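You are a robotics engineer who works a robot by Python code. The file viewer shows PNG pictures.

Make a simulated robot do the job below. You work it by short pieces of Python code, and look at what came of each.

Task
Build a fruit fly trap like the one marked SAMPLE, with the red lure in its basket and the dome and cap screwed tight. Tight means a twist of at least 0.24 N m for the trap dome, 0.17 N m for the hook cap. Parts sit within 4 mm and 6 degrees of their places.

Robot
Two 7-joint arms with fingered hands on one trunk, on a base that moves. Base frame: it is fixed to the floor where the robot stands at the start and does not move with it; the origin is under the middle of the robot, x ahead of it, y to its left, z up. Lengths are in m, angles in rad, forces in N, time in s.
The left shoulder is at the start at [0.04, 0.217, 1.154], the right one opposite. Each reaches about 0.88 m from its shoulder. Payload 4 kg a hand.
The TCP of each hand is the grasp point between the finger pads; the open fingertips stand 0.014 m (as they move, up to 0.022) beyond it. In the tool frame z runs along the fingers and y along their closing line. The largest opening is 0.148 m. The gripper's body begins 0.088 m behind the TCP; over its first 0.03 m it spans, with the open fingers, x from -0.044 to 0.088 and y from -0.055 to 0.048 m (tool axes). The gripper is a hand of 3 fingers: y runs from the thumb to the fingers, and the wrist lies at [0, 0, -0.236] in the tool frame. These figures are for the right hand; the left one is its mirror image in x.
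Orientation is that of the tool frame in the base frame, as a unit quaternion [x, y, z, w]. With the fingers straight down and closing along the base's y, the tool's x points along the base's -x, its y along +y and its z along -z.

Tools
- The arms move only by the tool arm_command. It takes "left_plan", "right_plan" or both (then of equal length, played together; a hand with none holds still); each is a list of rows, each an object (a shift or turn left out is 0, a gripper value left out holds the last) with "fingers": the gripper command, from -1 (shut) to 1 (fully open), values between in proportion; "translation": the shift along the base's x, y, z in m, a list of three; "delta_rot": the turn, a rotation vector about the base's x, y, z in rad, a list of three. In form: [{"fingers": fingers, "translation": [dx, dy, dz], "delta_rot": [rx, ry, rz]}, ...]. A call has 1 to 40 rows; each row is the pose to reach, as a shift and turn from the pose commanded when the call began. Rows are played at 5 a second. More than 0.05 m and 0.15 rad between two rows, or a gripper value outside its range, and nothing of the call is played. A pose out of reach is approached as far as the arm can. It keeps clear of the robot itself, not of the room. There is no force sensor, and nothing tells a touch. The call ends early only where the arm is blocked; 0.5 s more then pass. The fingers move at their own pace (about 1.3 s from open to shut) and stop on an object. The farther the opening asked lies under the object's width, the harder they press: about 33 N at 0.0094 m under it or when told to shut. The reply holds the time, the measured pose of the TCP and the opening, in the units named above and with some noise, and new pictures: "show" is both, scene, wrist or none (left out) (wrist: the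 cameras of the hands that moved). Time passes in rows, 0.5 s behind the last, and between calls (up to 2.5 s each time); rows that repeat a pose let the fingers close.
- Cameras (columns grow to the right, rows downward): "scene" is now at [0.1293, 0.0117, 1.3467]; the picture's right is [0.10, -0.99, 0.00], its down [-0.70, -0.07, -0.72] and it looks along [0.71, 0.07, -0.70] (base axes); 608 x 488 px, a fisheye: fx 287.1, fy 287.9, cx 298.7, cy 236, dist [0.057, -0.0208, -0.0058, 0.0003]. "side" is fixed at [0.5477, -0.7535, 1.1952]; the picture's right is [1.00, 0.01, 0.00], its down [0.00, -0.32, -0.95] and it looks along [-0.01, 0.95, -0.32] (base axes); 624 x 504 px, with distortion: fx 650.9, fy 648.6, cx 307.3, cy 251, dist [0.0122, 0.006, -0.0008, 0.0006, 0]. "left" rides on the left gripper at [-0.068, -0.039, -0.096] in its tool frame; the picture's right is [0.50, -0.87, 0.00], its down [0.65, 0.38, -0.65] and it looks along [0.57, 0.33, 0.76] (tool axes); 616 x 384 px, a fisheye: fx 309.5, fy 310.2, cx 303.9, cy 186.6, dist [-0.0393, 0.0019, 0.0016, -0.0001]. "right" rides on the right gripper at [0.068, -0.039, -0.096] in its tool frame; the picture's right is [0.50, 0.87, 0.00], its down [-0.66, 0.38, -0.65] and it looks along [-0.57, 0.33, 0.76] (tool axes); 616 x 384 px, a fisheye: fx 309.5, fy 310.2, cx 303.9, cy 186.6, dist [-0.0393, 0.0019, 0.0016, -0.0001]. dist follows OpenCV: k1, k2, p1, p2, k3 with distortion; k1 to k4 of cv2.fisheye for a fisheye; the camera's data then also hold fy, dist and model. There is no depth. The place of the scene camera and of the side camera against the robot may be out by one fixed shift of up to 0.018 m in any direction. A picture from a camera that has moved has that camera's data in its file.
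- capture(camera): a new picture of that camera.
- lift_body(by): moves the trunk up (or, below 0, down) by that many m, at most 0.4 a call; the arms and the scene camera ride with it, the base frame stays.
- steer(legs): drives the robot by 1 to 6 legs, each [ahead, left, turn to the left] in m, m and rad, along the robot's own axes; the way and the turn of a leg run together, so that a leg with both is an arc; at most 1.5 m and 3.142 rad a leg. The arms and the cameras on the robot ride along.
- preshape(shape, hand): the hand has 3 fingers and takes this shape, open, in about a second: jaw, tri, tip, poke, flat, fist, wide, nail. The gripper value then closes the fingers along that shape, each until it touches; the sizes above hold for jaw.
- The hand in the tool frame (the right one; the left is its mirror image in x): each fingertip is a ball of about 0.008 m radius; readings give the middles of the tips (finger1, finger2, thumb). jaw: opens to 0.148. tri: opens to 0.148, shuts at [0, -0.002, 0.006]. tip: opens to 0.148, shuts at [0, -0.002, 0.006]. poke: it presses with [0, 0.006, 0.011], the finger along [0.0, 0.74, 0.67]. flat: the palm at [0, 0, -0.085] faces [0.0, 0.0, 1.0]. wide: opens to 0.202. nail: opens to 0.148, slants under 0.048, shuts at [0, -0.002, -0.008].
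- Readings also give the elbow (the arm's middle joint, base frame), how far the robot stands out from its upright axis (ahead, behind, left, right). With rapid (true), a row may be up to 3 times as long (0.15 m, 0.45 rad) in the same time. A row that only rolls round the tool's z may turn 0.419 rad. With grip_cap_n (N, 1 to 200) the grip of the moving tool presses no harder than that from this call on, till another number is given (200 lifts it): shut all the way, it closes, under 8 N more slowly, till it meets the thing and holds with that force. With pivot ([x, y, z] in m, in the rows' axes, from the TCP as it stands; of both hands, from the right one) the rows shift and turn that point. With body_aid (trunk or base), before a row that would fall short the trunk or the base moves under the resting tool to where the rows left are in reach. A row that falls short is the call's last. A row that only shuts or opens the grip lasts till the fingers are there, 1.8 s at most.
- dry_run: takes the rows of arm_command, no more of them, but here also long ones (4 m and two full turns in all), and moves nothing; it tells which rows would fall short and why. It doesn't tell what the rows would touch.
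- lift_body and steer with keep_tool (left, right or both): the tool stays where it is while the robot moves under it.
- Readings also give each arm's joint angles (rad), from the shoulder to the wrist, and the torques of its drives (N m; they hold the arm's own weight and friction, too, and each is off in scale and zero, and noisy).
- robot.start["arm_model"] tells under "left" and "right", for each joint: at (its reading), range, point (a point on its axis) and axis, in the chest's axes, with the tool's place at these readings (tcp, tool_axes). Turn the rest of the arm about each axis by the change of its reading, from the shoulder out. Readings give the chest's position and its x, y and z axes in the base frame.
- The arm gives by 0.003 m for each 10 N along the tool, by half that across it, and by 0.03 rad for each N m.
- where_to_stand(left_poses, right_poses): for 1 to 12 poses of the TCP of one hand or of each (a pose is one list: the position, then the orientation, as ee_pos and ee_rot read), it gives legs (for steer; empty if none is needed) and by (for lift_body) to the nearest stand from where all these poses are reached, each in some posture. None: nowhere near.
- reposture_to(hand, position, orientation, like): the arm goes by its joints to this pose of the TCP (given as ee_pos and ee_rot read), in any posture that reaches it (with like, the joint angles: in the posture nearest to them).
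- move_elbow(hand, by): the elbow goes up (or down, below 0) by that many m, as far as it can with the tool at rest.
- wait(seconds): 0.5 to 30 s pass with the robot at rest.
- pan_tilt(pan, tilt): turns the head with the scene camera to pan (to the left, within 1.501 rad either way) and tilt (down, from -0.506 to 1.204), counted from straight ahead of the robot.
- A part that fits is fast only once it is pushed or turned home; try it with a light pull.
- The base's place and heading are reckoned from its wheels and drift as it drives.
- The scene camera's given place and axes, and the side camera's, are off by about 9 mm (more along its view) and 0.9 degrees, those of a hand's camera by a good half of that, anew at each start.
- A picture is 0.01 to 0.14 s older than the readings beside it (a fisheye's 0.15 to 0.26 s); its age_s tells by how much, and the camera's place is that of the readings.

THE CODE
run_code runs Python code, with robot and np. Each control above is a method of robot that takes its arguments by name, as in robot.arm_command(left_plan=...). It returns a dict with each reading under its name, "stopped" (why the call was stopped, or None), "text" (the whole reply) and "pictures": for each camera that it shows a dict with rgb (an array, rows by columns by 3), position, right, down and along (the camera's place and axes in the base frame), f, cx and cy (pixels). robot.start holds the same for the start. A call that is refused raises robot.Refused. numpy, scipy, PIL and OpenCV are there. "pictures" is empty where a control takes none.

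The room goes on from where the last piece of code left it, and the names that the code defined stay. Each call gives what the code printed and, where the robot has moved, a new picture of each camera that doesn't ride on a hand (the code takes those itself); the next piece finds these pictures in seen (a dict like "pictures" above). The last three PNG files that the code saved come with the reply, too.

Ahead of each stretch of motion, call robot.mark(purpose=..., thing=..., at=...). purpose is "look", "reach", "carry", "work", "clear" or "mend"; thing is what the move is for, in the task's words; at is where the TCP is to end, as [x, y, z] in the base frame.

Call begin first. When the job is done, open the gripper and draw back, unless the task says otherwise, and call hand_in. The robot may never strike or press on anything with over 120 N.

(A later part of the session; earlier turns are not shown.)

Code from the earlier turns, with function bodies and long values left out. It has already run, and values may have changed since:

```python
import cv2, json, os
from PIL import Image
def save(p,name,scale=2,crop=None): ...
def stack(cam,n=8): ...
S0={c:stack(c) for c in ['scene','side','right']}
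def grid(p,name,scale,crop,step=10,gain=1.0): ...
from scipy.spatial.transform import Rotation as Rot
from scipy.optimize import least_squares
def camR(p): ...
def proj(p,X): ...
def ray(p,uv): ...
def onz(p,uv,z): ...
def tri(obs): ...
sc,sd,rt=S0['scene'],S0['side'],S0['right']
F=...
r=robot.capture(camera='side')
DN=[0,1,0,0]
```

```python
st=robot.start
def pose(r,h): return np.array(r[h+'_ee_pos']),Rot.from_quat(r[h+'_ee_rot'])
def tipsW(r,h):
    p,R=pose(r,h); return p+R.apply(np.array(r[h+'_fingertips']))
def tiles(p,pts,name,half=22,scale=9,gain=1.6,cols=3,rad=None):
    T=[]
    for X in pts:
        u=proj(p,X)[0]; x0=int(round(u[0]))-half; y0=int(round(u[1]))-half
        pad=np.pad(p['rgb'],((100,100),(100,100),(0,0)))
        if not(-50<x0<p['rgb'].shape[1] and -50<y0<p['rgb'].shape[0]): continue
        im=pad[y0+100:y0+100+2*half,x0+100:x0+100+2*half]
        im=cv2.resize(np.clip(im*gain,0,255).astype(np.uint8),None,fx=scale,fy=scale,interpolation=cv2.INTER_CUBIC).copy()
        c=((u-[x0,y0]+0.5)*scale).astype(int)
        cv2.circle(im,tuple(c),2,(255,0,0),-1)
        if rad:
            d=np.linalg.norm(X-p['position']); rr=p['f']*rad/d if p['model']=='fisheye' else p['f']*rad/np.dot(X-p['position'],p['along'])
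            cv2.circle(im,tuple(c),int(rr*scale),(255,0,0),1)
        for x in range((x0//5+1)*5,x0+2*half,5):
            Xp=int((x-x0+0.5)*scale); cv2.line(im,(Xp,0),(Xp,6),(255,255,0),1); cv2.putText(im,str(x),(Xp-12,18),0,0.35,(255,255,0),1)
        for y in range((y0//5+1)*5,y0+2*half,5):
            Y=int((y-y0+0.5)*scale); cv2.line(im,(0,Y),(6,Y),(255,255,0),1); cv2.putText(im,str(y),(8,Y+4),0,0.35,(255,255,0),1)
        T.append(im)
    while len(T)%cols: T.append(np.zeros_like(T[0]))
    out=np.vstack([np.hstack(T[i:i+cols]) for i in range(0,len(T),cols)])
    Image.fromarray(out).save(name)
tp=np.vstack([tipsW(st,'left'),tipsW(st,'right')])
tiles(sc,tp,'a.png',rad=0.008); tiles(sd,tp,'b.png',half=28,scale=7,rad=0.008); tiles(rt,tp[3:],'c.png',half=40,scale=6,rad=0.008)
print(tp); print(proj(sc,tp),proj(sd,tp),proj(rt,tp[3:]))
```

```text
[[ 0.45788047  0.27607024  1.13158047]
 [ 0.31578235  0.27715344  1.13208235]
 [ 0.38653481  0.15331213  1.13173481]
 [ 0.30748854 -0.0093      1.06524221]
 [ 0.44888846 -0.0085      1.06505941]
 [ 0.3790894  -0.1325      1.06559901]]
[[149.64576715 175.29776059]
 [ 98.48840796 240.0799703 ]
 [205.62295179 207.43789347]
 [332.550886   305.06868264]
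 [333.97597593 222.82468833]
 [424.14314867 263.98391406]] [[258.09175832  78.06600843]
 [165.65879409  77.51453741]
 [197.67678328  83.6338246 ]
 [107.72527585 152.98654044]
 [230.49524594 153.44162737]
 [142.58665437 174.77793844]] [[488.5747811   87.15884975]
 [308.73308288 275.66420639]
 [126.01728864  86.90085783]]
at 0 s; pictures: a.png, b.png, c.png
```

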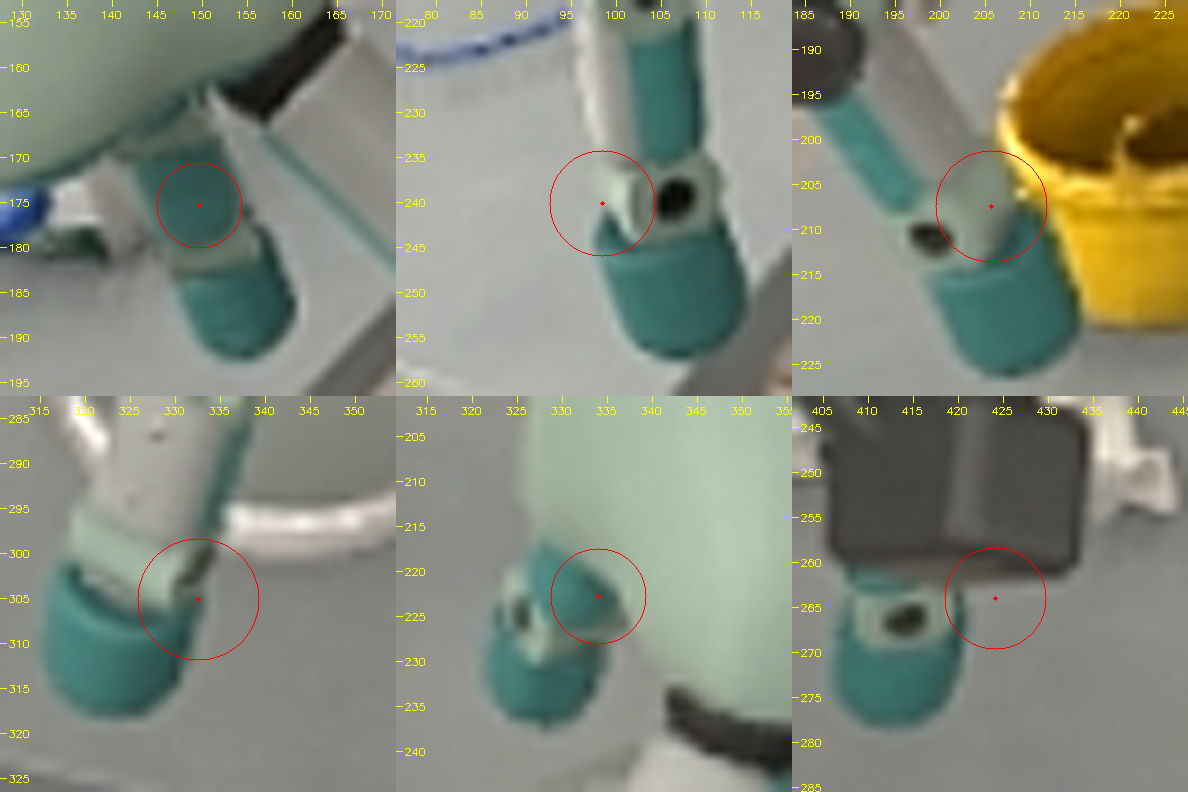

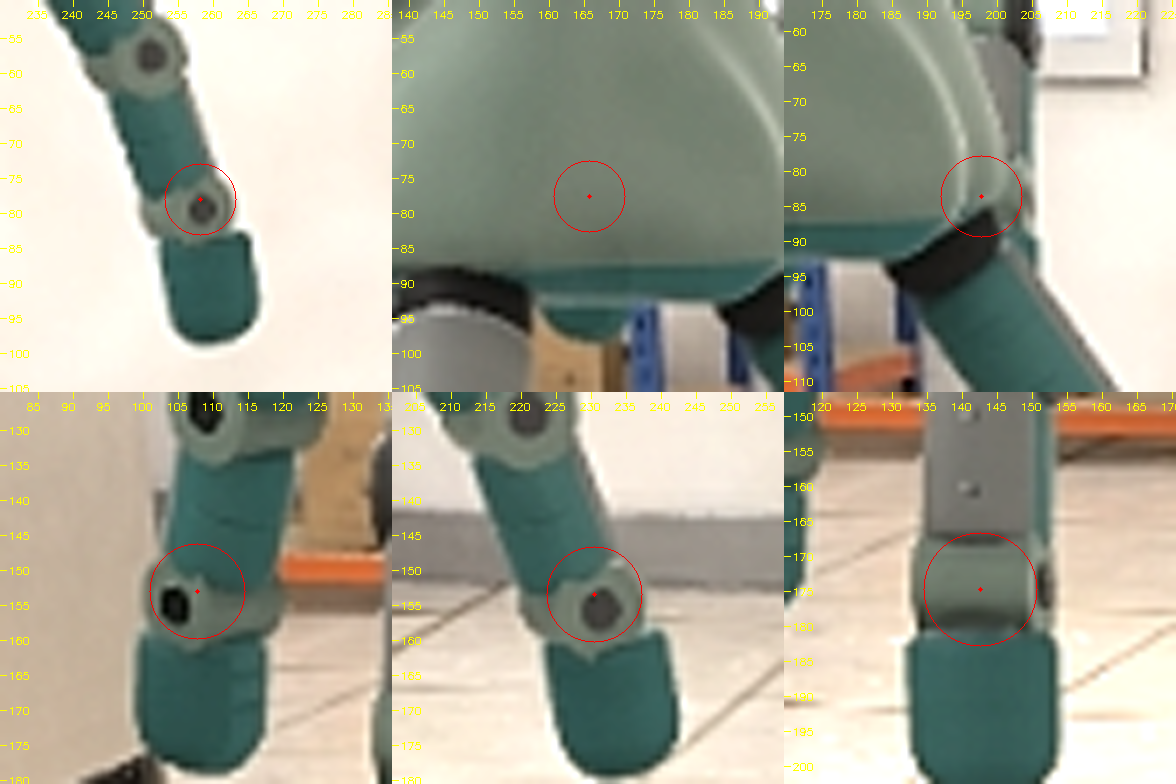

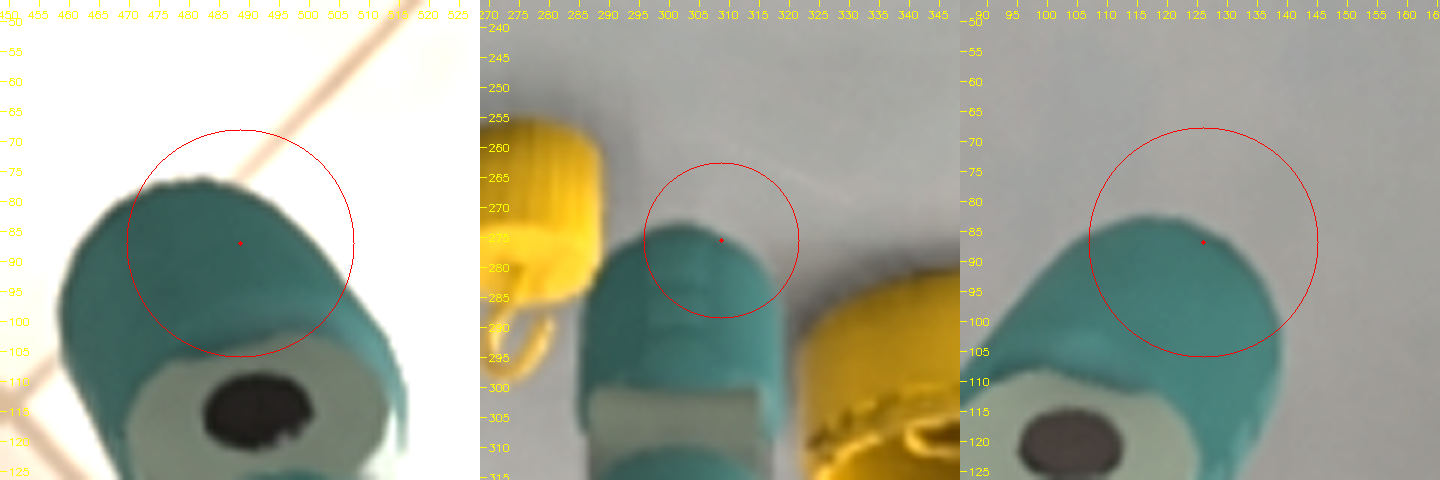

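```python
def corr(p,d):
    # d: shift (3) and turn (3) in the camera's own axes
    M=camR(p); q=dict(p)
    q['position']=np.array(p['position'])+d[:3]@M
    M2=Rot.from_rotvec(d[3:]).as_matrix().T@M
    q['right'],q['down'],q['along']=M2
    return q
tipobs={'scene':[(0,(154.5,187.2)),(1,(106.3,251.2)),(2,(207.7,220.0)),(3,(323.2,311.3)),(4,(328,231.3)),(5,(412.8,272.3))],
'side':[(0,(259.7,93.7)),(1,(165.3,93.2)),(3,(108.5,172.2)),(4,(233.6,173)),(5,(143.2,197.5))],
'right':[(3,(479,97)),(4,(302,286)),(5,(118,101))]}
FF=dict(F)
FF['corner']=[(130.5,279.5),(294,250.5),None]
FF['basket_b']=[(182.8,256.3),(340,273),(435.5,250)]
FF['cap_b']=[(286.8,219.3),(477.5,338),(276,262.3)]
FF['dome_b']=[(342,281),(330,399),(237,148)]
FF['white']=[(433.6,232),(499,487.5),(66,176)]
names=list(FF); cams=['scene','side','right']
X0=np.array([tri([(S0[c],np.array(u)) for c,u in zip(cams,FF[k]) if u is not None])[0] for k in names])
def res(x):
    D=x[:18].reshape(3,6); X=x[18:-1].reshape(-1,3); zt=x[-1]; out=[]
    for i,c in enumerate(cams):
        q=corr(S0[c],D[i])
        for j,u in tipobs[c]: out+=list((proj(q,tp[j])[0]-u)/(2.0 if c=='right' else 0.8))
        for j,k in enumerate(names):
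            if FF[k][i] is not None: out+=list((proj(q,X[j])[0]-FF[k][i])/(1.2 if k.endswith('_b') else 0.5))
        out+=list(D[i,:3]/(0.004 if c=='right' else 0.012))+list(D[i,3:]/0.012)
    for k in ['corner','basket_b','cap_b','dome_b']: out.append((X[names.index(k),2]-zt)/0.001)
    for k in ['basket','cap','dome']: out+=list((X[names.index(k),:2]-X[names.index(k+'_b'),:2])/0.0005)
    return np.array(out)
s=least_squares(res,np.r_[np.zeros(18),X0.ravel(),0.77])
D0=dict(zip(cams,s.x[:18].reshape(3,6))); print({k:v.round(4) for k,v in D0.items()}, s.cost, len(s.fun))
XX=dict(zip(names,s.x[18:-1].reshape(-1,3))); ZT=s.x[-1]
for k in names: print(k,XX[k].round(4))
print('table',ZT)
print(s.fun.round(1))
scc,sdc,rtc=[corr(S0[c],D0[c]) for c in cams]
for uv in [(130.5,279.5),(227,157),(464,189),(505,351),(300,328)]: print(uv,onz(scc,uv,ZT).round(3))
for z in (0.95,1.0,1.05): print(z,[onz(scc,uv,z).round(3)[:2] for uv in [(210,384),(260,381),(300,385),(350,391),(400,400)]])
for uv in [(100,495),(88,380),(70,250),(66,182)]:
    r=ray(sdc,uv)[0]
    print(uv,[ (sdc['position']+r*(y-sdc['position'][1])/r[1]).round(3) for y in (0,0.07,0.13)])
```

```text
{'scene': array([ 0.0129, -0.0123, -0.0245,  0.004 , -0.0151,  0.0023]), 'side': array([-0.0026, -0.0184,  0.0097,  0.006 , -0.0017,  0.0056]), 'right': array([ 0.0045, -0.0038, -0.0007,  0.0114, -0.0043,  0.011 ])} 32.129617765764316 110
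basket [0.587  0.3802 0.8578]
base [0.804  0.3086 0.8618]
cap [0.7741 0.1121 0.8421]
dome [ 0.5606 -0.0532  0.9219]
red [ 0.6959 -0.2515  0.8682]
corner [0.4965 0.5149 0.7999]
basket_b [0.5871 0.3803 0.8011]
cap_b [0.7741 0.1121 0.8003]
dome_b [ 0.5605 -0.0534  0.7997]
white [ 0.6893 -0.3016  0.868 ]
table 0.8002486114373002
[-0.6  0.5  1.  -0.8 -1.5  0.   1.2  0.   0.3  1.5  0.3 -0.2 -0.9  1.1
 -0.2  0.5  0.8  1.1 -0.4 -1.9 -0.2 -2.8  0.3  1.6  0.4  0.5 -0.7 -0.4
  0.3  0.2  1.1 -1.  -2.   0.3 -1.3  0.2 -0.1 -1.   1.5 -0.4 -0.2  1.
 -1.3 -0.4  0.7  0.2  0.8 -0.3 -0.1  0.2  0.4 -0.3  0.  -0.4 -0.4  0.4
 -1.5  1.1  0.2  0.1  0.  -0.3  0.3 -0.5  0.1 -0.1 -0.2 -1.5  0.8  0.5
 -0.1  0.5  0.6 -0.3  0.8 -0.6 -0.3  1.  -0.5  0.3 -0.2  0.6  0.5  0.3
 -0.4 -0.7 -0.4 -1.4  0.1 -0.2  0.4  0.6  0.2 -0.2  1.1 -0.9 -0.2  1.
 -0.4  0.9 -0.3  0.9  0.  -0.6 -0.2 -0.2 -0.1 -0.   0.3  0.4]
(130.5, 279.5) [0.492 0.512 0.8  ]
(227, 157) [1.156 0.426 0.8  ]
(464, 189) [ 1.03 -0.54  0.8 ]
(505, 351) [ 0.371 -0.454  0.8  ]
(300, 328) [0.42  0.035 0.8  ]
0.95 [array([0.228, 0.148]), array([0.246, 0.074]), array([0.247, 0.015]), array([ 0.243, -0.058]), array([ 0.231, -0.132])]
1.0 [array([0.215, 0.13 ]), array([0.231, 0.065]), array([0.232, 0.013]), array([ 0.229, -0.051]), array([ 0.218, -0.117])]
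1.05 [array([0.203, 0.112]), array([0.216, 0.056]), array([0.217, 0.011]), array([ 0.215, -0.045]), array([ 0.205, -0.101])]
(100, 495) [array([0.248, 0.   , 0.617]), array([0.22 , 0.07 , 0.561]), array([0.196, 0.13 , 0.513])]
(88, 380) [array([0.251, 0.   , 0.794]), array([0.223, 0.07 , 0.755]), array([0.199, 0.13 , 0.721])]
(70, 250) [array([0.249, 0.   , 0.97 ]), array([0.221, 0.07 , 0.947]), array([0.197, 0.13 , 0.928])]
(66, 182) [array([0.254, 0.   , 1.053]), array([0.227, 0.07 , 1.038]), array([0.203, 0.13 , 1.025])]
at 0 s; pictures: none, as the robot has not moved
```

```python
def circ(c,r,z,n=90):
    a=np.linspace(0,2*np.pi,n,endpoint=False); return np.stack([c[0]+r*np.cos(a),c[1]+r*np.sin(a),np.full(n,z)],1)
def overlay(p,curves,name,scale,crop,gain=1.4,step=10):
    im=grid(p,None,scale,crop,step=step,gain=gain)
    cols=[(255,0,0),(0,0,255),(255,0,255),(0,255,255)]
    for i,C in enumerate(curves):
        u=(proj(p,C)-np.array(crop[:2])+0.5)*scale
        for q in u: cv2.circle(im,(int(round(q[0])),int(round(q[1]))),1,cols[i%4],-1)
    if name: Image.fromarray(im).save(name)
    return im
d=XX['dome'];b=XX['base'];k=XX['basket'];c=XX['cap'];l=XX['red']
overlay(sdc,[circ(d,0.0625,ZT),circ(d,0.0625,ZT+0.014),circ(d,0.0565,ZT+0.08),circ(d,0.0205,ZT+0.122),circ(d,0.0155,ZT+0.122),circ(d,0.0205,ZT+0.107),circ(k,0.0135,ZT,30),circ(k,0.018,ZT+0.0575,30),circ(k,0.0105,ZT+0.0575,30),circ(k,0.018,ZT+0.049,30)],'a.png',7,(265,230,400,435))
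overlay(sdc,[circ(b,0.0615,ZT),circ(b,0.0615,ZT+0.05),circ(b,0.058,ZT+0.0615),circ(c,0.0255,ZT,40),circ(c,0.0255,ZT+0.042,40)],'b.png',10,(420,232,520,355))
overlay(sdc,[circ(l,0.0105,l[2],40),circ(l,0.0095,ZT+0.022,40)],'c.png',9,(445,400,530,504))
```

```text
at 0 s; pictures: a.png, b.png, c.png
```

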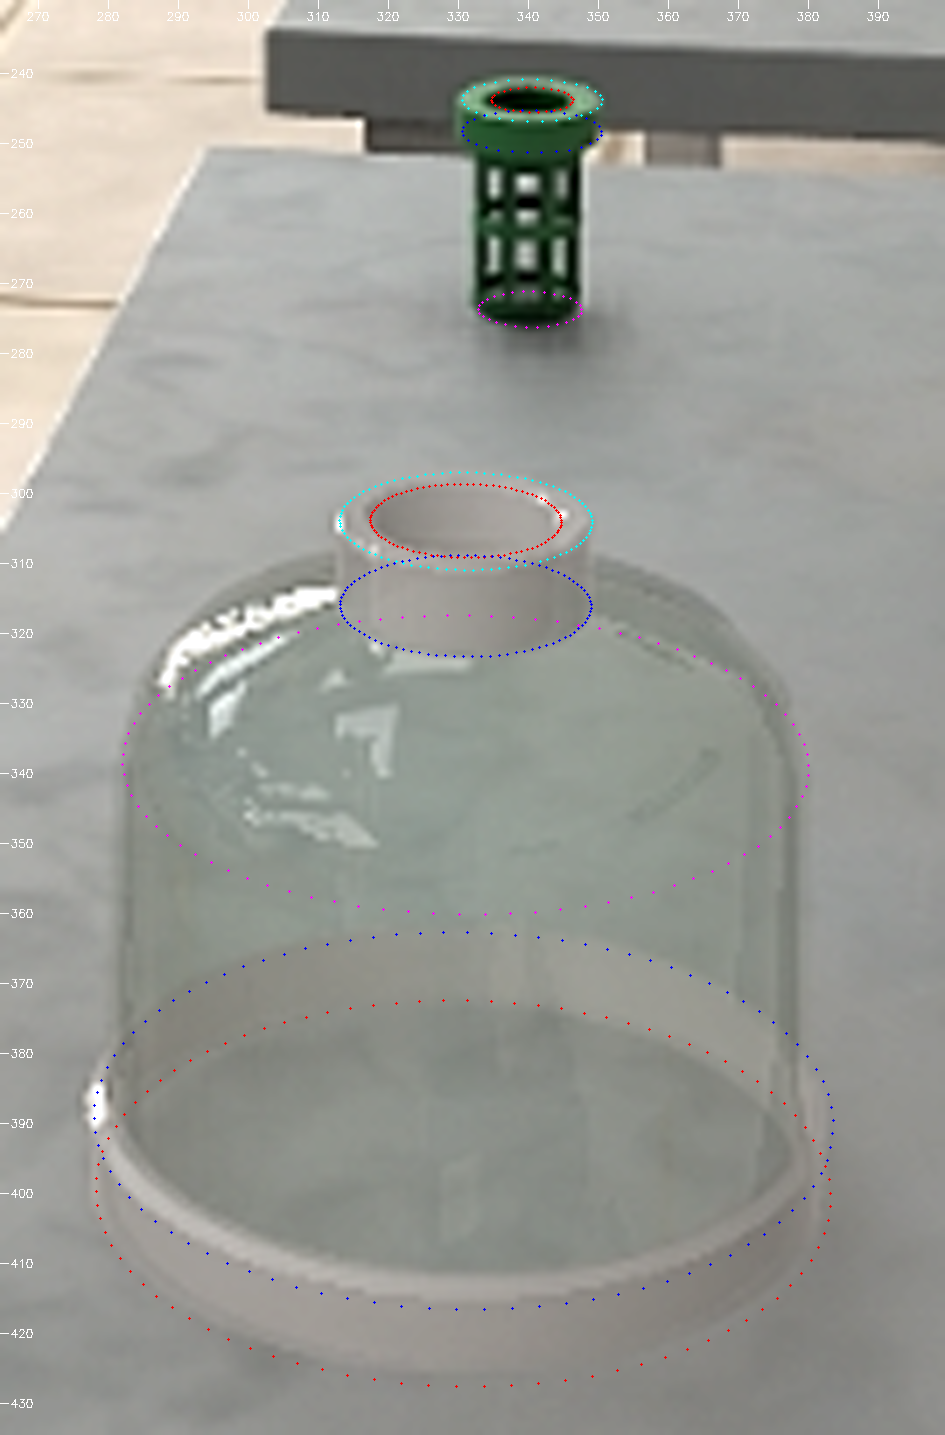

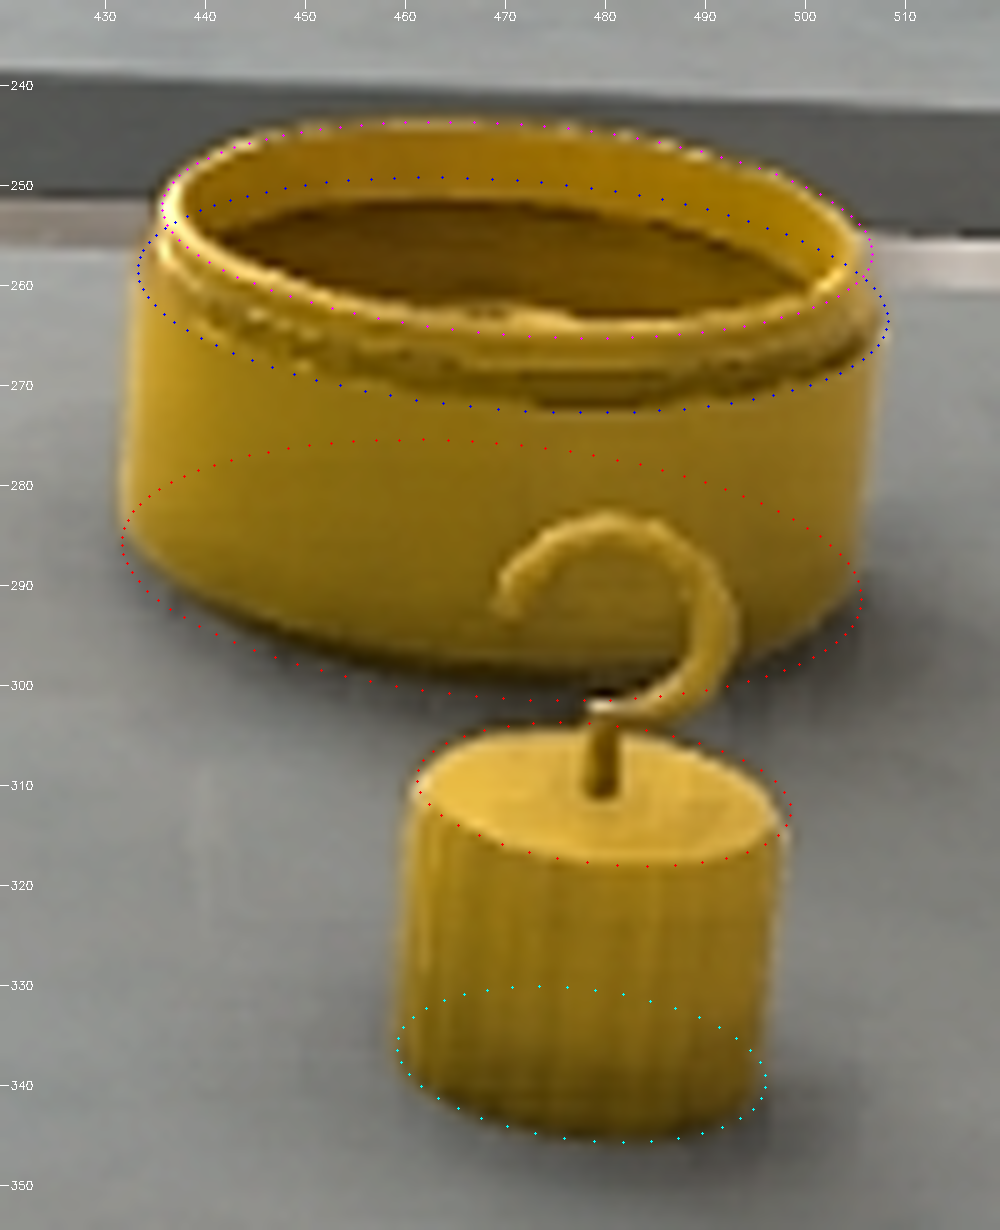

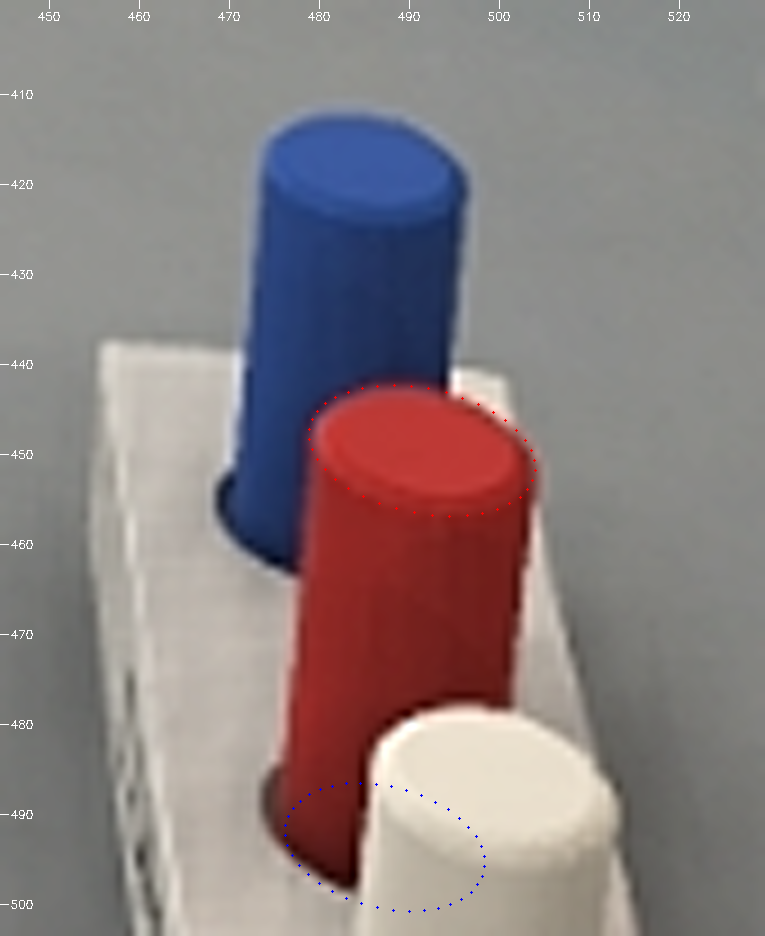

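```python
AM=st['arm_model']
def fk(h,q):
    m=AM[h]; R=np.eye(3); t=np.zeros(3); pts=[]; axs=[]
    for i in range(7):
        a=np.array(m['axis'][i]); a/=np.linalg.norm(a); p=np.array(m['point'][i])
        pts.append(R@p+t); axs.append(R@a)
        Ri=Rot.from_rotvec(a*(q[i]-m['at'][i])).as_matrix()
        t=t+R@(p-Ri@p); R=R@Ri
    T=np.array(m['tool_axes']); u,s_,vt=np.linalg.svd(T); T=u@vt
    return R@np.array(m['tcp'])+t, R@T.T, np.array(pts), np.array(axs)
def jac(h,q):
    p,R,pts,axs=fk(h,q); return np.vstack([np.cross(axs,p-pts).T,axs.T])
def ikstep(h,q,pt,Rt,it=30):
    q=np.array(q,float); rg=np.array(AM[h]['range'])
    for i in range(it):
        p,R,_,_=fk(h,q); e=np.r_[pt-p,Rot.from_matrix(Rt@R.T).as_rotvec()]
        if np.linalg.norm(e)<1e-5: break
        J=jac(h,q); W=np.array([1,1,1,1,1,1,6.])
        dq=W*(J.T@np.linalg.solve((J*W)@J.T+1e-4*np.eye(6),e)); q=np.clip(q+np.clip(dq,-.2,.2),rg[:,0],rg[:,1])
    return q,np.linalg.norm(e)
RD=Rot.from_quat([0,1,0,0])
def Ryaw(y): return Rot.from_rotvec([0,0,y])*RD
def simpath(h,q,chest,hd,wps):
    Rc=Rot.from_rotvec([0,0,hd]).as_matrix()
    p,R,_,_=fk(h,q); p0=Rc@p+chest; y0=wps[0][1]
    for P,y in wps[1:]:
        P=np.array(P)
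        for s_ in np.linspace(0,1,25)[1:]:
            q,e=ikstep(h,q,Rc.T@(p0+(P-p0)*s_-chest),Rc.T@Ryaw(y0+(y-y0)*s_).as_matrix())
        p0=P;y0=y; print(h,P,round(y,2),q.round(2),round(e,4),'elbow',(Rc@fk(h,q)[2][3]+chest).round(2))
    return q
ch=np.array([0.167,0.15,1.154]);hd=-0.125
W=np.array([0.59,0.13])
simpath('left',AM['left']['at'],ch,hd,[(None,hd),([0.804,0.309,0.93],0.9),([0.804,0.309,0.83],0.9),([*W,0.83],0.9),([*W,0.93],0.9),([0.587,0.38,0.85],2.0),([*W,1.04],2.0),([0.774,0.112,0.82],3.2),([*W,0.98],4.0),([*W,0.98],-1.5)])
simpath('right',AM['right']['at'],ch,hd,[(None,hd),([0.56,-0.053,0.97],2.5),([0.56,-0.053,0.87],2.5),([*W,0.93],5.0),([*W,0.93],-0.3),([0.696,-0.252,0.86],0.5),([*W,1.06],1.5),([0.774,0.112,0.82],3.5),([*W,0.98],5.0)])
```

```text
left [0.804 0.309 0.93 ] 0.9 [ 1.65  0.52 -1.71  1.13 -2.04  1.83 -0.52] 0.0 elbow [0.58 0.47 1.18]
left [0.804 0.309 0.83 ] 0.9 [ 1.47  0.5  -1.69  1.08 -2.06  1.65 -0.46] 0.0 elbow [0.58 0.46 1.12]
left [0.59 0.13 0.83] 0.9 [ 1.48  0.33 -1.76  1.86 -2.21  1.67  0.51] 0.0 elbow [0.59 0.4  1.12]
left [0.59 0.13 0.93] 0.9 [ 1.66  0.34 -1.65  1.9  -2.07  1.8   0.45] 0.0 elbow [0.59 0.41 1.19]
left [0.587 0.38  0.85 ] 2.0 [ 1.51  1.04 -1.75  2.16 -2.23  1.67  1.18] 0.0 elbow [0.47 0.63 1.14]
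left [0.59 0.13 1.04] 2.0 [ 1.84  0.34 -1.54  1.83 -1.94  1.98  1.41] 0.0 elbow [0.58 0.41 1.25]
left [0.774 0.112 0.82 ] 3.2 [ 1.43  0.09 -1.66  0.89 -2.13  1.69  2.06] 0.0 elbow [0.59 0.32 1.1 ]
left [0.59 0.13 0.98] 4.0 [ 1.39  0.27 -1.13  1.89 -2.72  2.64  3.  ] 0.0181 elbow [0.59 0.39 1.1 ]
left [0.59 0.13 0.98] -1.5 [ 1.5   0.31 -1.28  1.89 -2.42  2.34 -2.25] 0.0 elbow [0.59 0.4  1.14]
right [ 0.56  -0.053  0.97 ] 2.5 [ 1.62  0.67 -1.47  2.06 -2.16  2.06 -0.34] 0.0 elbow [ 0.45 -0.31  1.17]
right [ 0.56  -0.053  0.87 ] 2.5 [ 1.43  0.67 -1.56  2.06 -2.31  1.9  -0.27] 0.0 elbow [ 0.45 -0.31  1.11]
right [0.59 0.13 0.93] 5.0 [ 1.59  0.16 -1.57  1.76 -2.17  1.92 -2.57] 0.0 elbow [ 0.53 -0.14  1.16]
right [0.59 0.13 0.93] -0.3 [ 1.49  0.15 -1.44  1.76 -2.35  2.11  2.62] 0.0 elbow [ 0.53 -0.14  1.13]
right [ 0.696 -0.252  0.86 ] 0.5 [ 1.37  0.75 -1.41  1.27 -2.32  1.89  0.85] 0.0 elbow [ 0.43 -0.33  1.1 ]
right [0.59 0.13 1.06] 1.5 [ 1.76  0.13 -1.36  1.66 -2.15  2.23  0.72] 0.0 elbow [ 0.53 -0.13  1.23]
right [0.774 0.112 0.82 ] 3.5 [ 1.38 -0.17 -1.52  0.58 -2.28  1.76 -1.85] 0.0 elbow [ 0.53 -0.02  1.09]
right [0.59 0.13 0.98] 5.0 [ 1.66  0.16 -1.49  1.74 -2.14  2.02 -2.63] 0.0 elbow [ 0.53 -0.14  1.19]
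at 0 s; pictures: none, as the robot has not moved
```

```python
robot.mark(purpose="reach",thing="trap base",at=[0.804,0.309,0.83])
r=robot.steer(legs=[[0.152,0.157,-0.122]])
print(r['text'])
R1=r
S1={c:stack(c) for c in ['scene','side','right','left']}
save(S1['scene'],'a.png',2.5);save(S1['right'],'b.png',2.4);save(S1['left'],'c.png',2)
```

```text
time: 2.2
left_ee_pos: [0.5737, 0.3354, 1.1368]
left_ee_rot: [0.059, 0.998, -0.002, -0.002]
left_gripper_width: 0.148
left_shape: jaw
left_fingertips: [[-0.0709, 0.0403, 0.0061], [0.0712, 0.0411, 0.0056], [0.0002, -0.0826, 0.0057]]
left_joint angles: [2.173, 0.859, -1.609, 1.988, -1.834, 2.236, -1.189]
left_joint torques: [10.26, -6.2, 5.41, -2.46, 0.11, 0.11, 0.05]
left_elbow: [0.4694, 0.5858, 1.3]
right_ee_pos: [0.5313, 0.0507, 1.0703]
right_ee_rot: [0.06, 0.998, -0.001, -0.002]
right_gripper_width: 0.1479
right_shape: jaw
right_fingertips: [[0.0711, 0.0411, 0.0058], [-0.0703, 0.0419, 0.0057], [-0.0005, -0.0821, 0.0053]]
right_joint angles: [1.775, 0.367, -1.286, 2.002, -2.065, 2.274, 2.449]
right_joint torques: [15.81, 0.59, 6.4, -1.32, 0.15, 0.05, -0.02]
right_elbow: [0.4968, -0.2195, 1.2346]
trunk travel left (down, up): [-0.325, 0.181]
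robot x, y, heading: [0.1592, 0.1487, -0.119]
stands out: [0.484, 0.276, 0.541, 0.384]
chest position: [0.1655, 0.1481, 1.1536]
chest axes: [[0.9926, -0.1211, -0.0054], [0.1211, 0.9926, -0.002], [0.0056, 0.0013, 1.0]]
head pan, tilt: [0.101, 0.77]
at 2 s; pictures: scene, side, a.png, b.png, c.png
```

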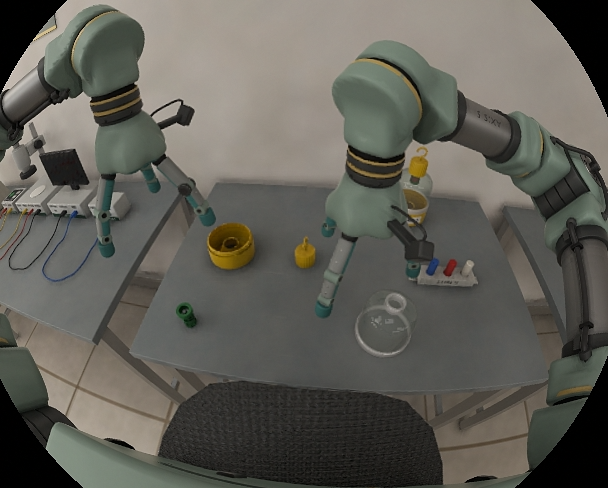

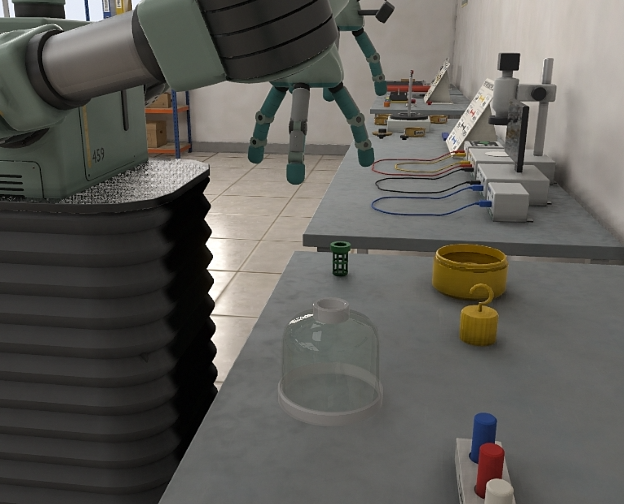

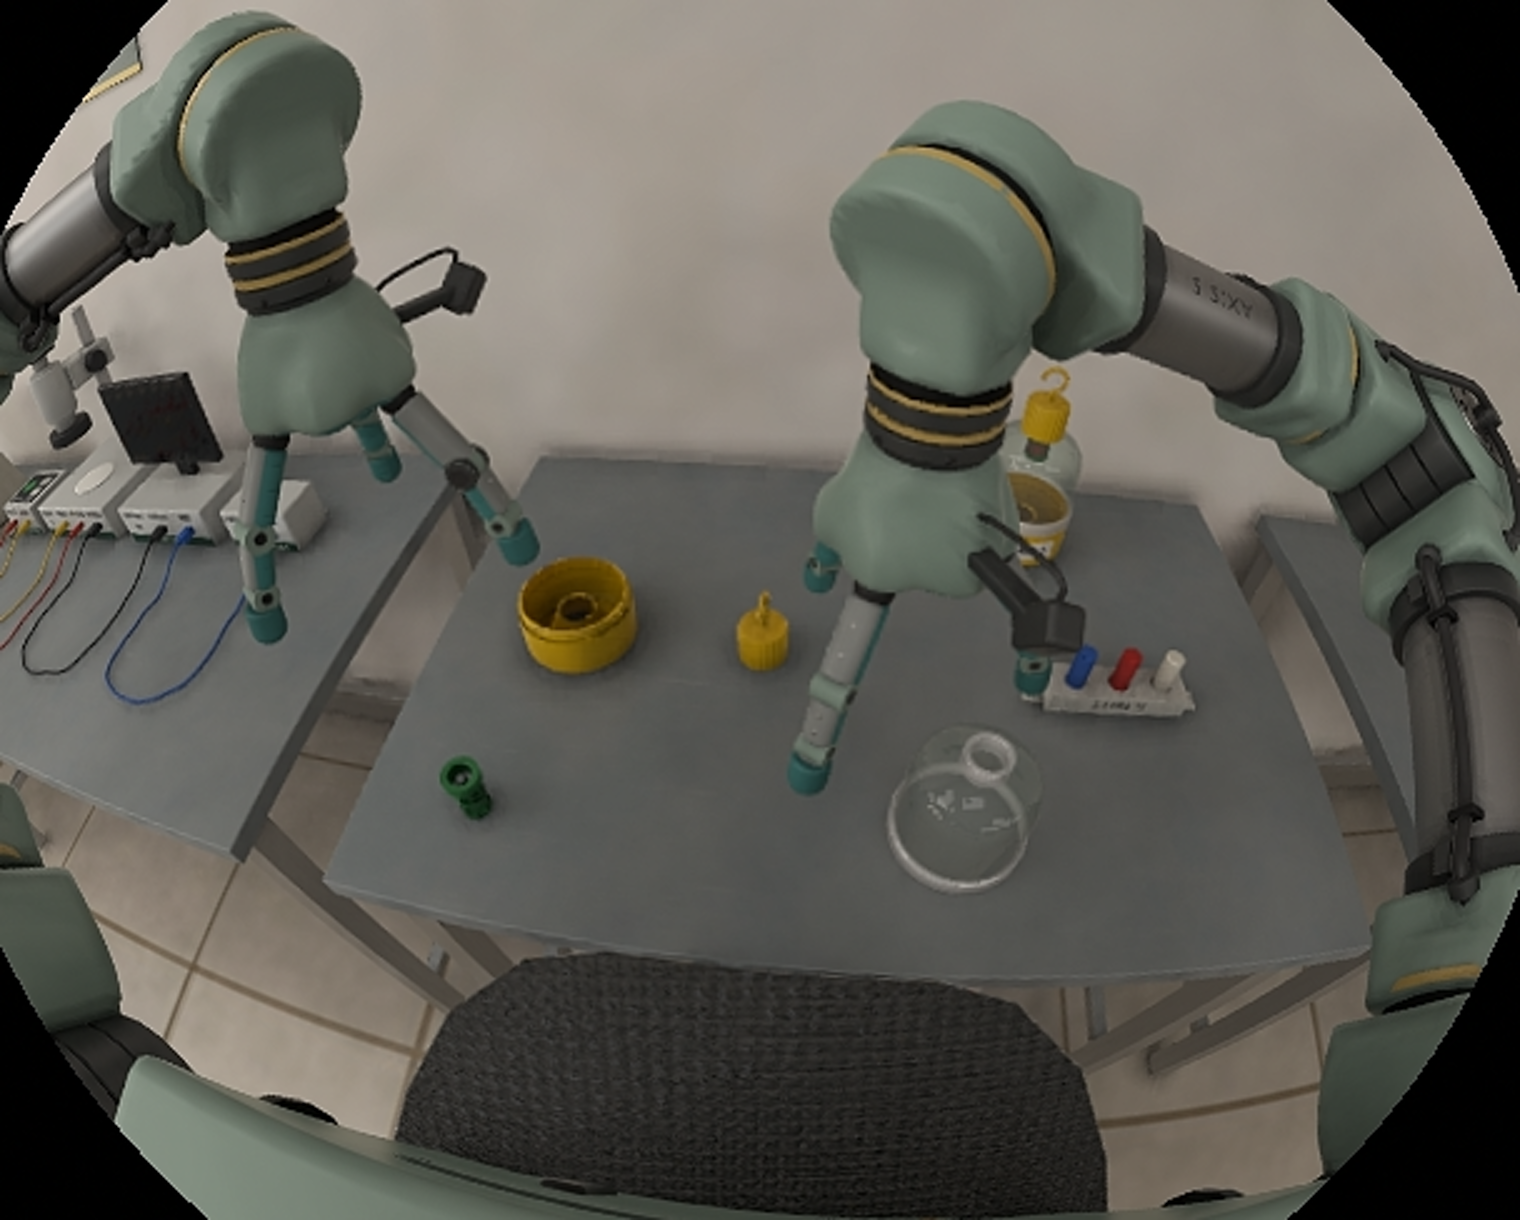

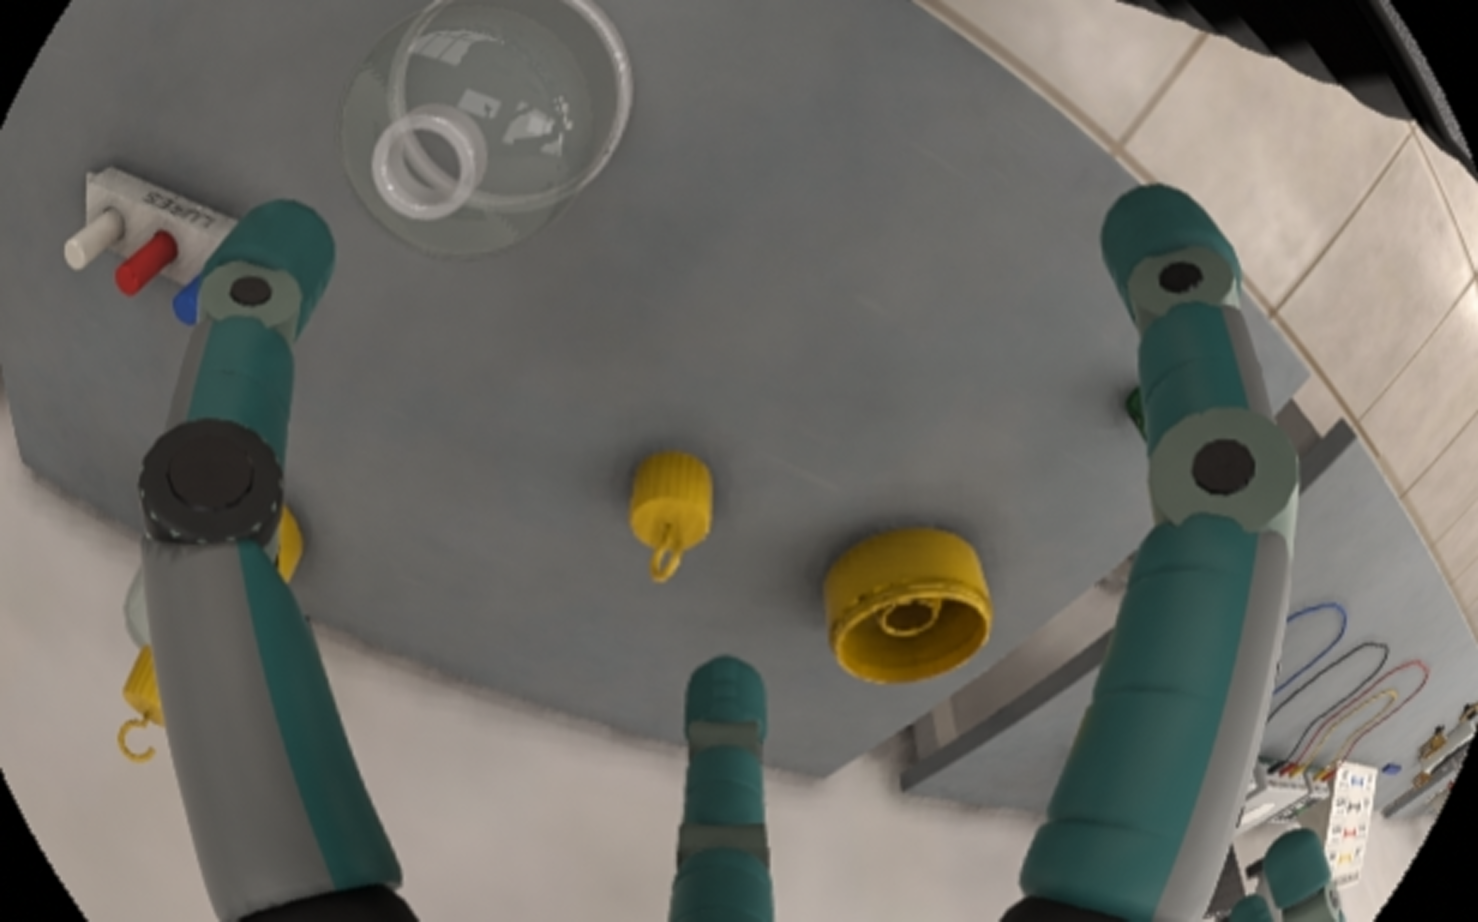

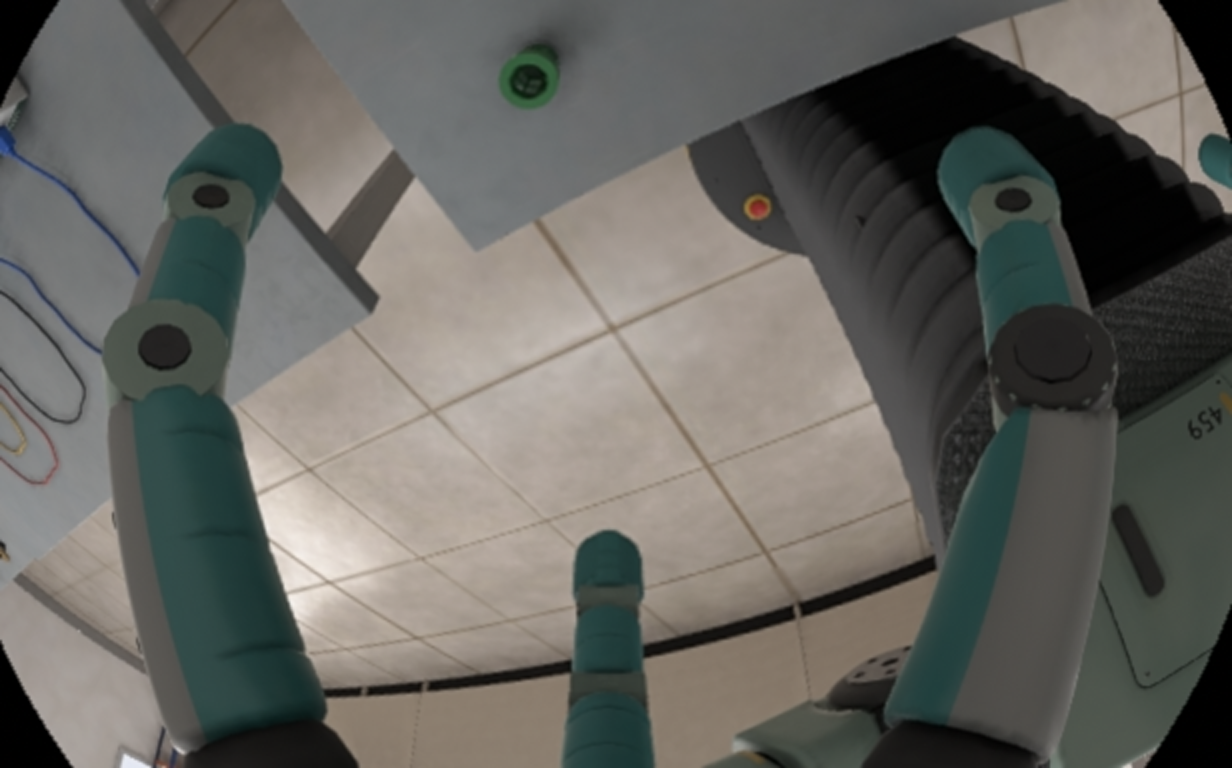

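```python
grid(S1['scene'],'a.png',11,(385,140,490,295),gain=1.7)
Dl=np.zeros(6)
sc1=corr(S1['scene'],D0['scene']); rt1=corr(S1['right'],D0['right']); sd1=corr(S1['side'],D0['side'])
print(S1['side']['position'],S1['side']['along'])
pts=[XX[k] for k in ['basket','base','cap','dome','red','white','corner']]
tiles(sc1,pts,'b.png',half=27,scale=7,cols=4)
tiles(rt1,pts,'c.png',half=40,scale=5,cols=4)
print(proj(sc1,pts).round(1),proj(rt1,pts).round(1))
```

```text
[ 0.5477 -0.7535  1.1952] [-0.0133  0.9486 -0.3163]
[[183.7 310.7]
 [229.8 237.9]
 [306.1 250.7]
 [397.3 303. ]
 [453.6 263.2]
 [471.2 264.3]
 [130.8 354.1]] [[489.3 187.1]
 [379.2 266.1]
 [276.8 217.2]
 [172.8  64.9]
 [ 51.2 114. ]
 [ 29.1 102.8]
 [544.6 152.8]]
at 2 s; pictures: a.png, b.png, c.png
```

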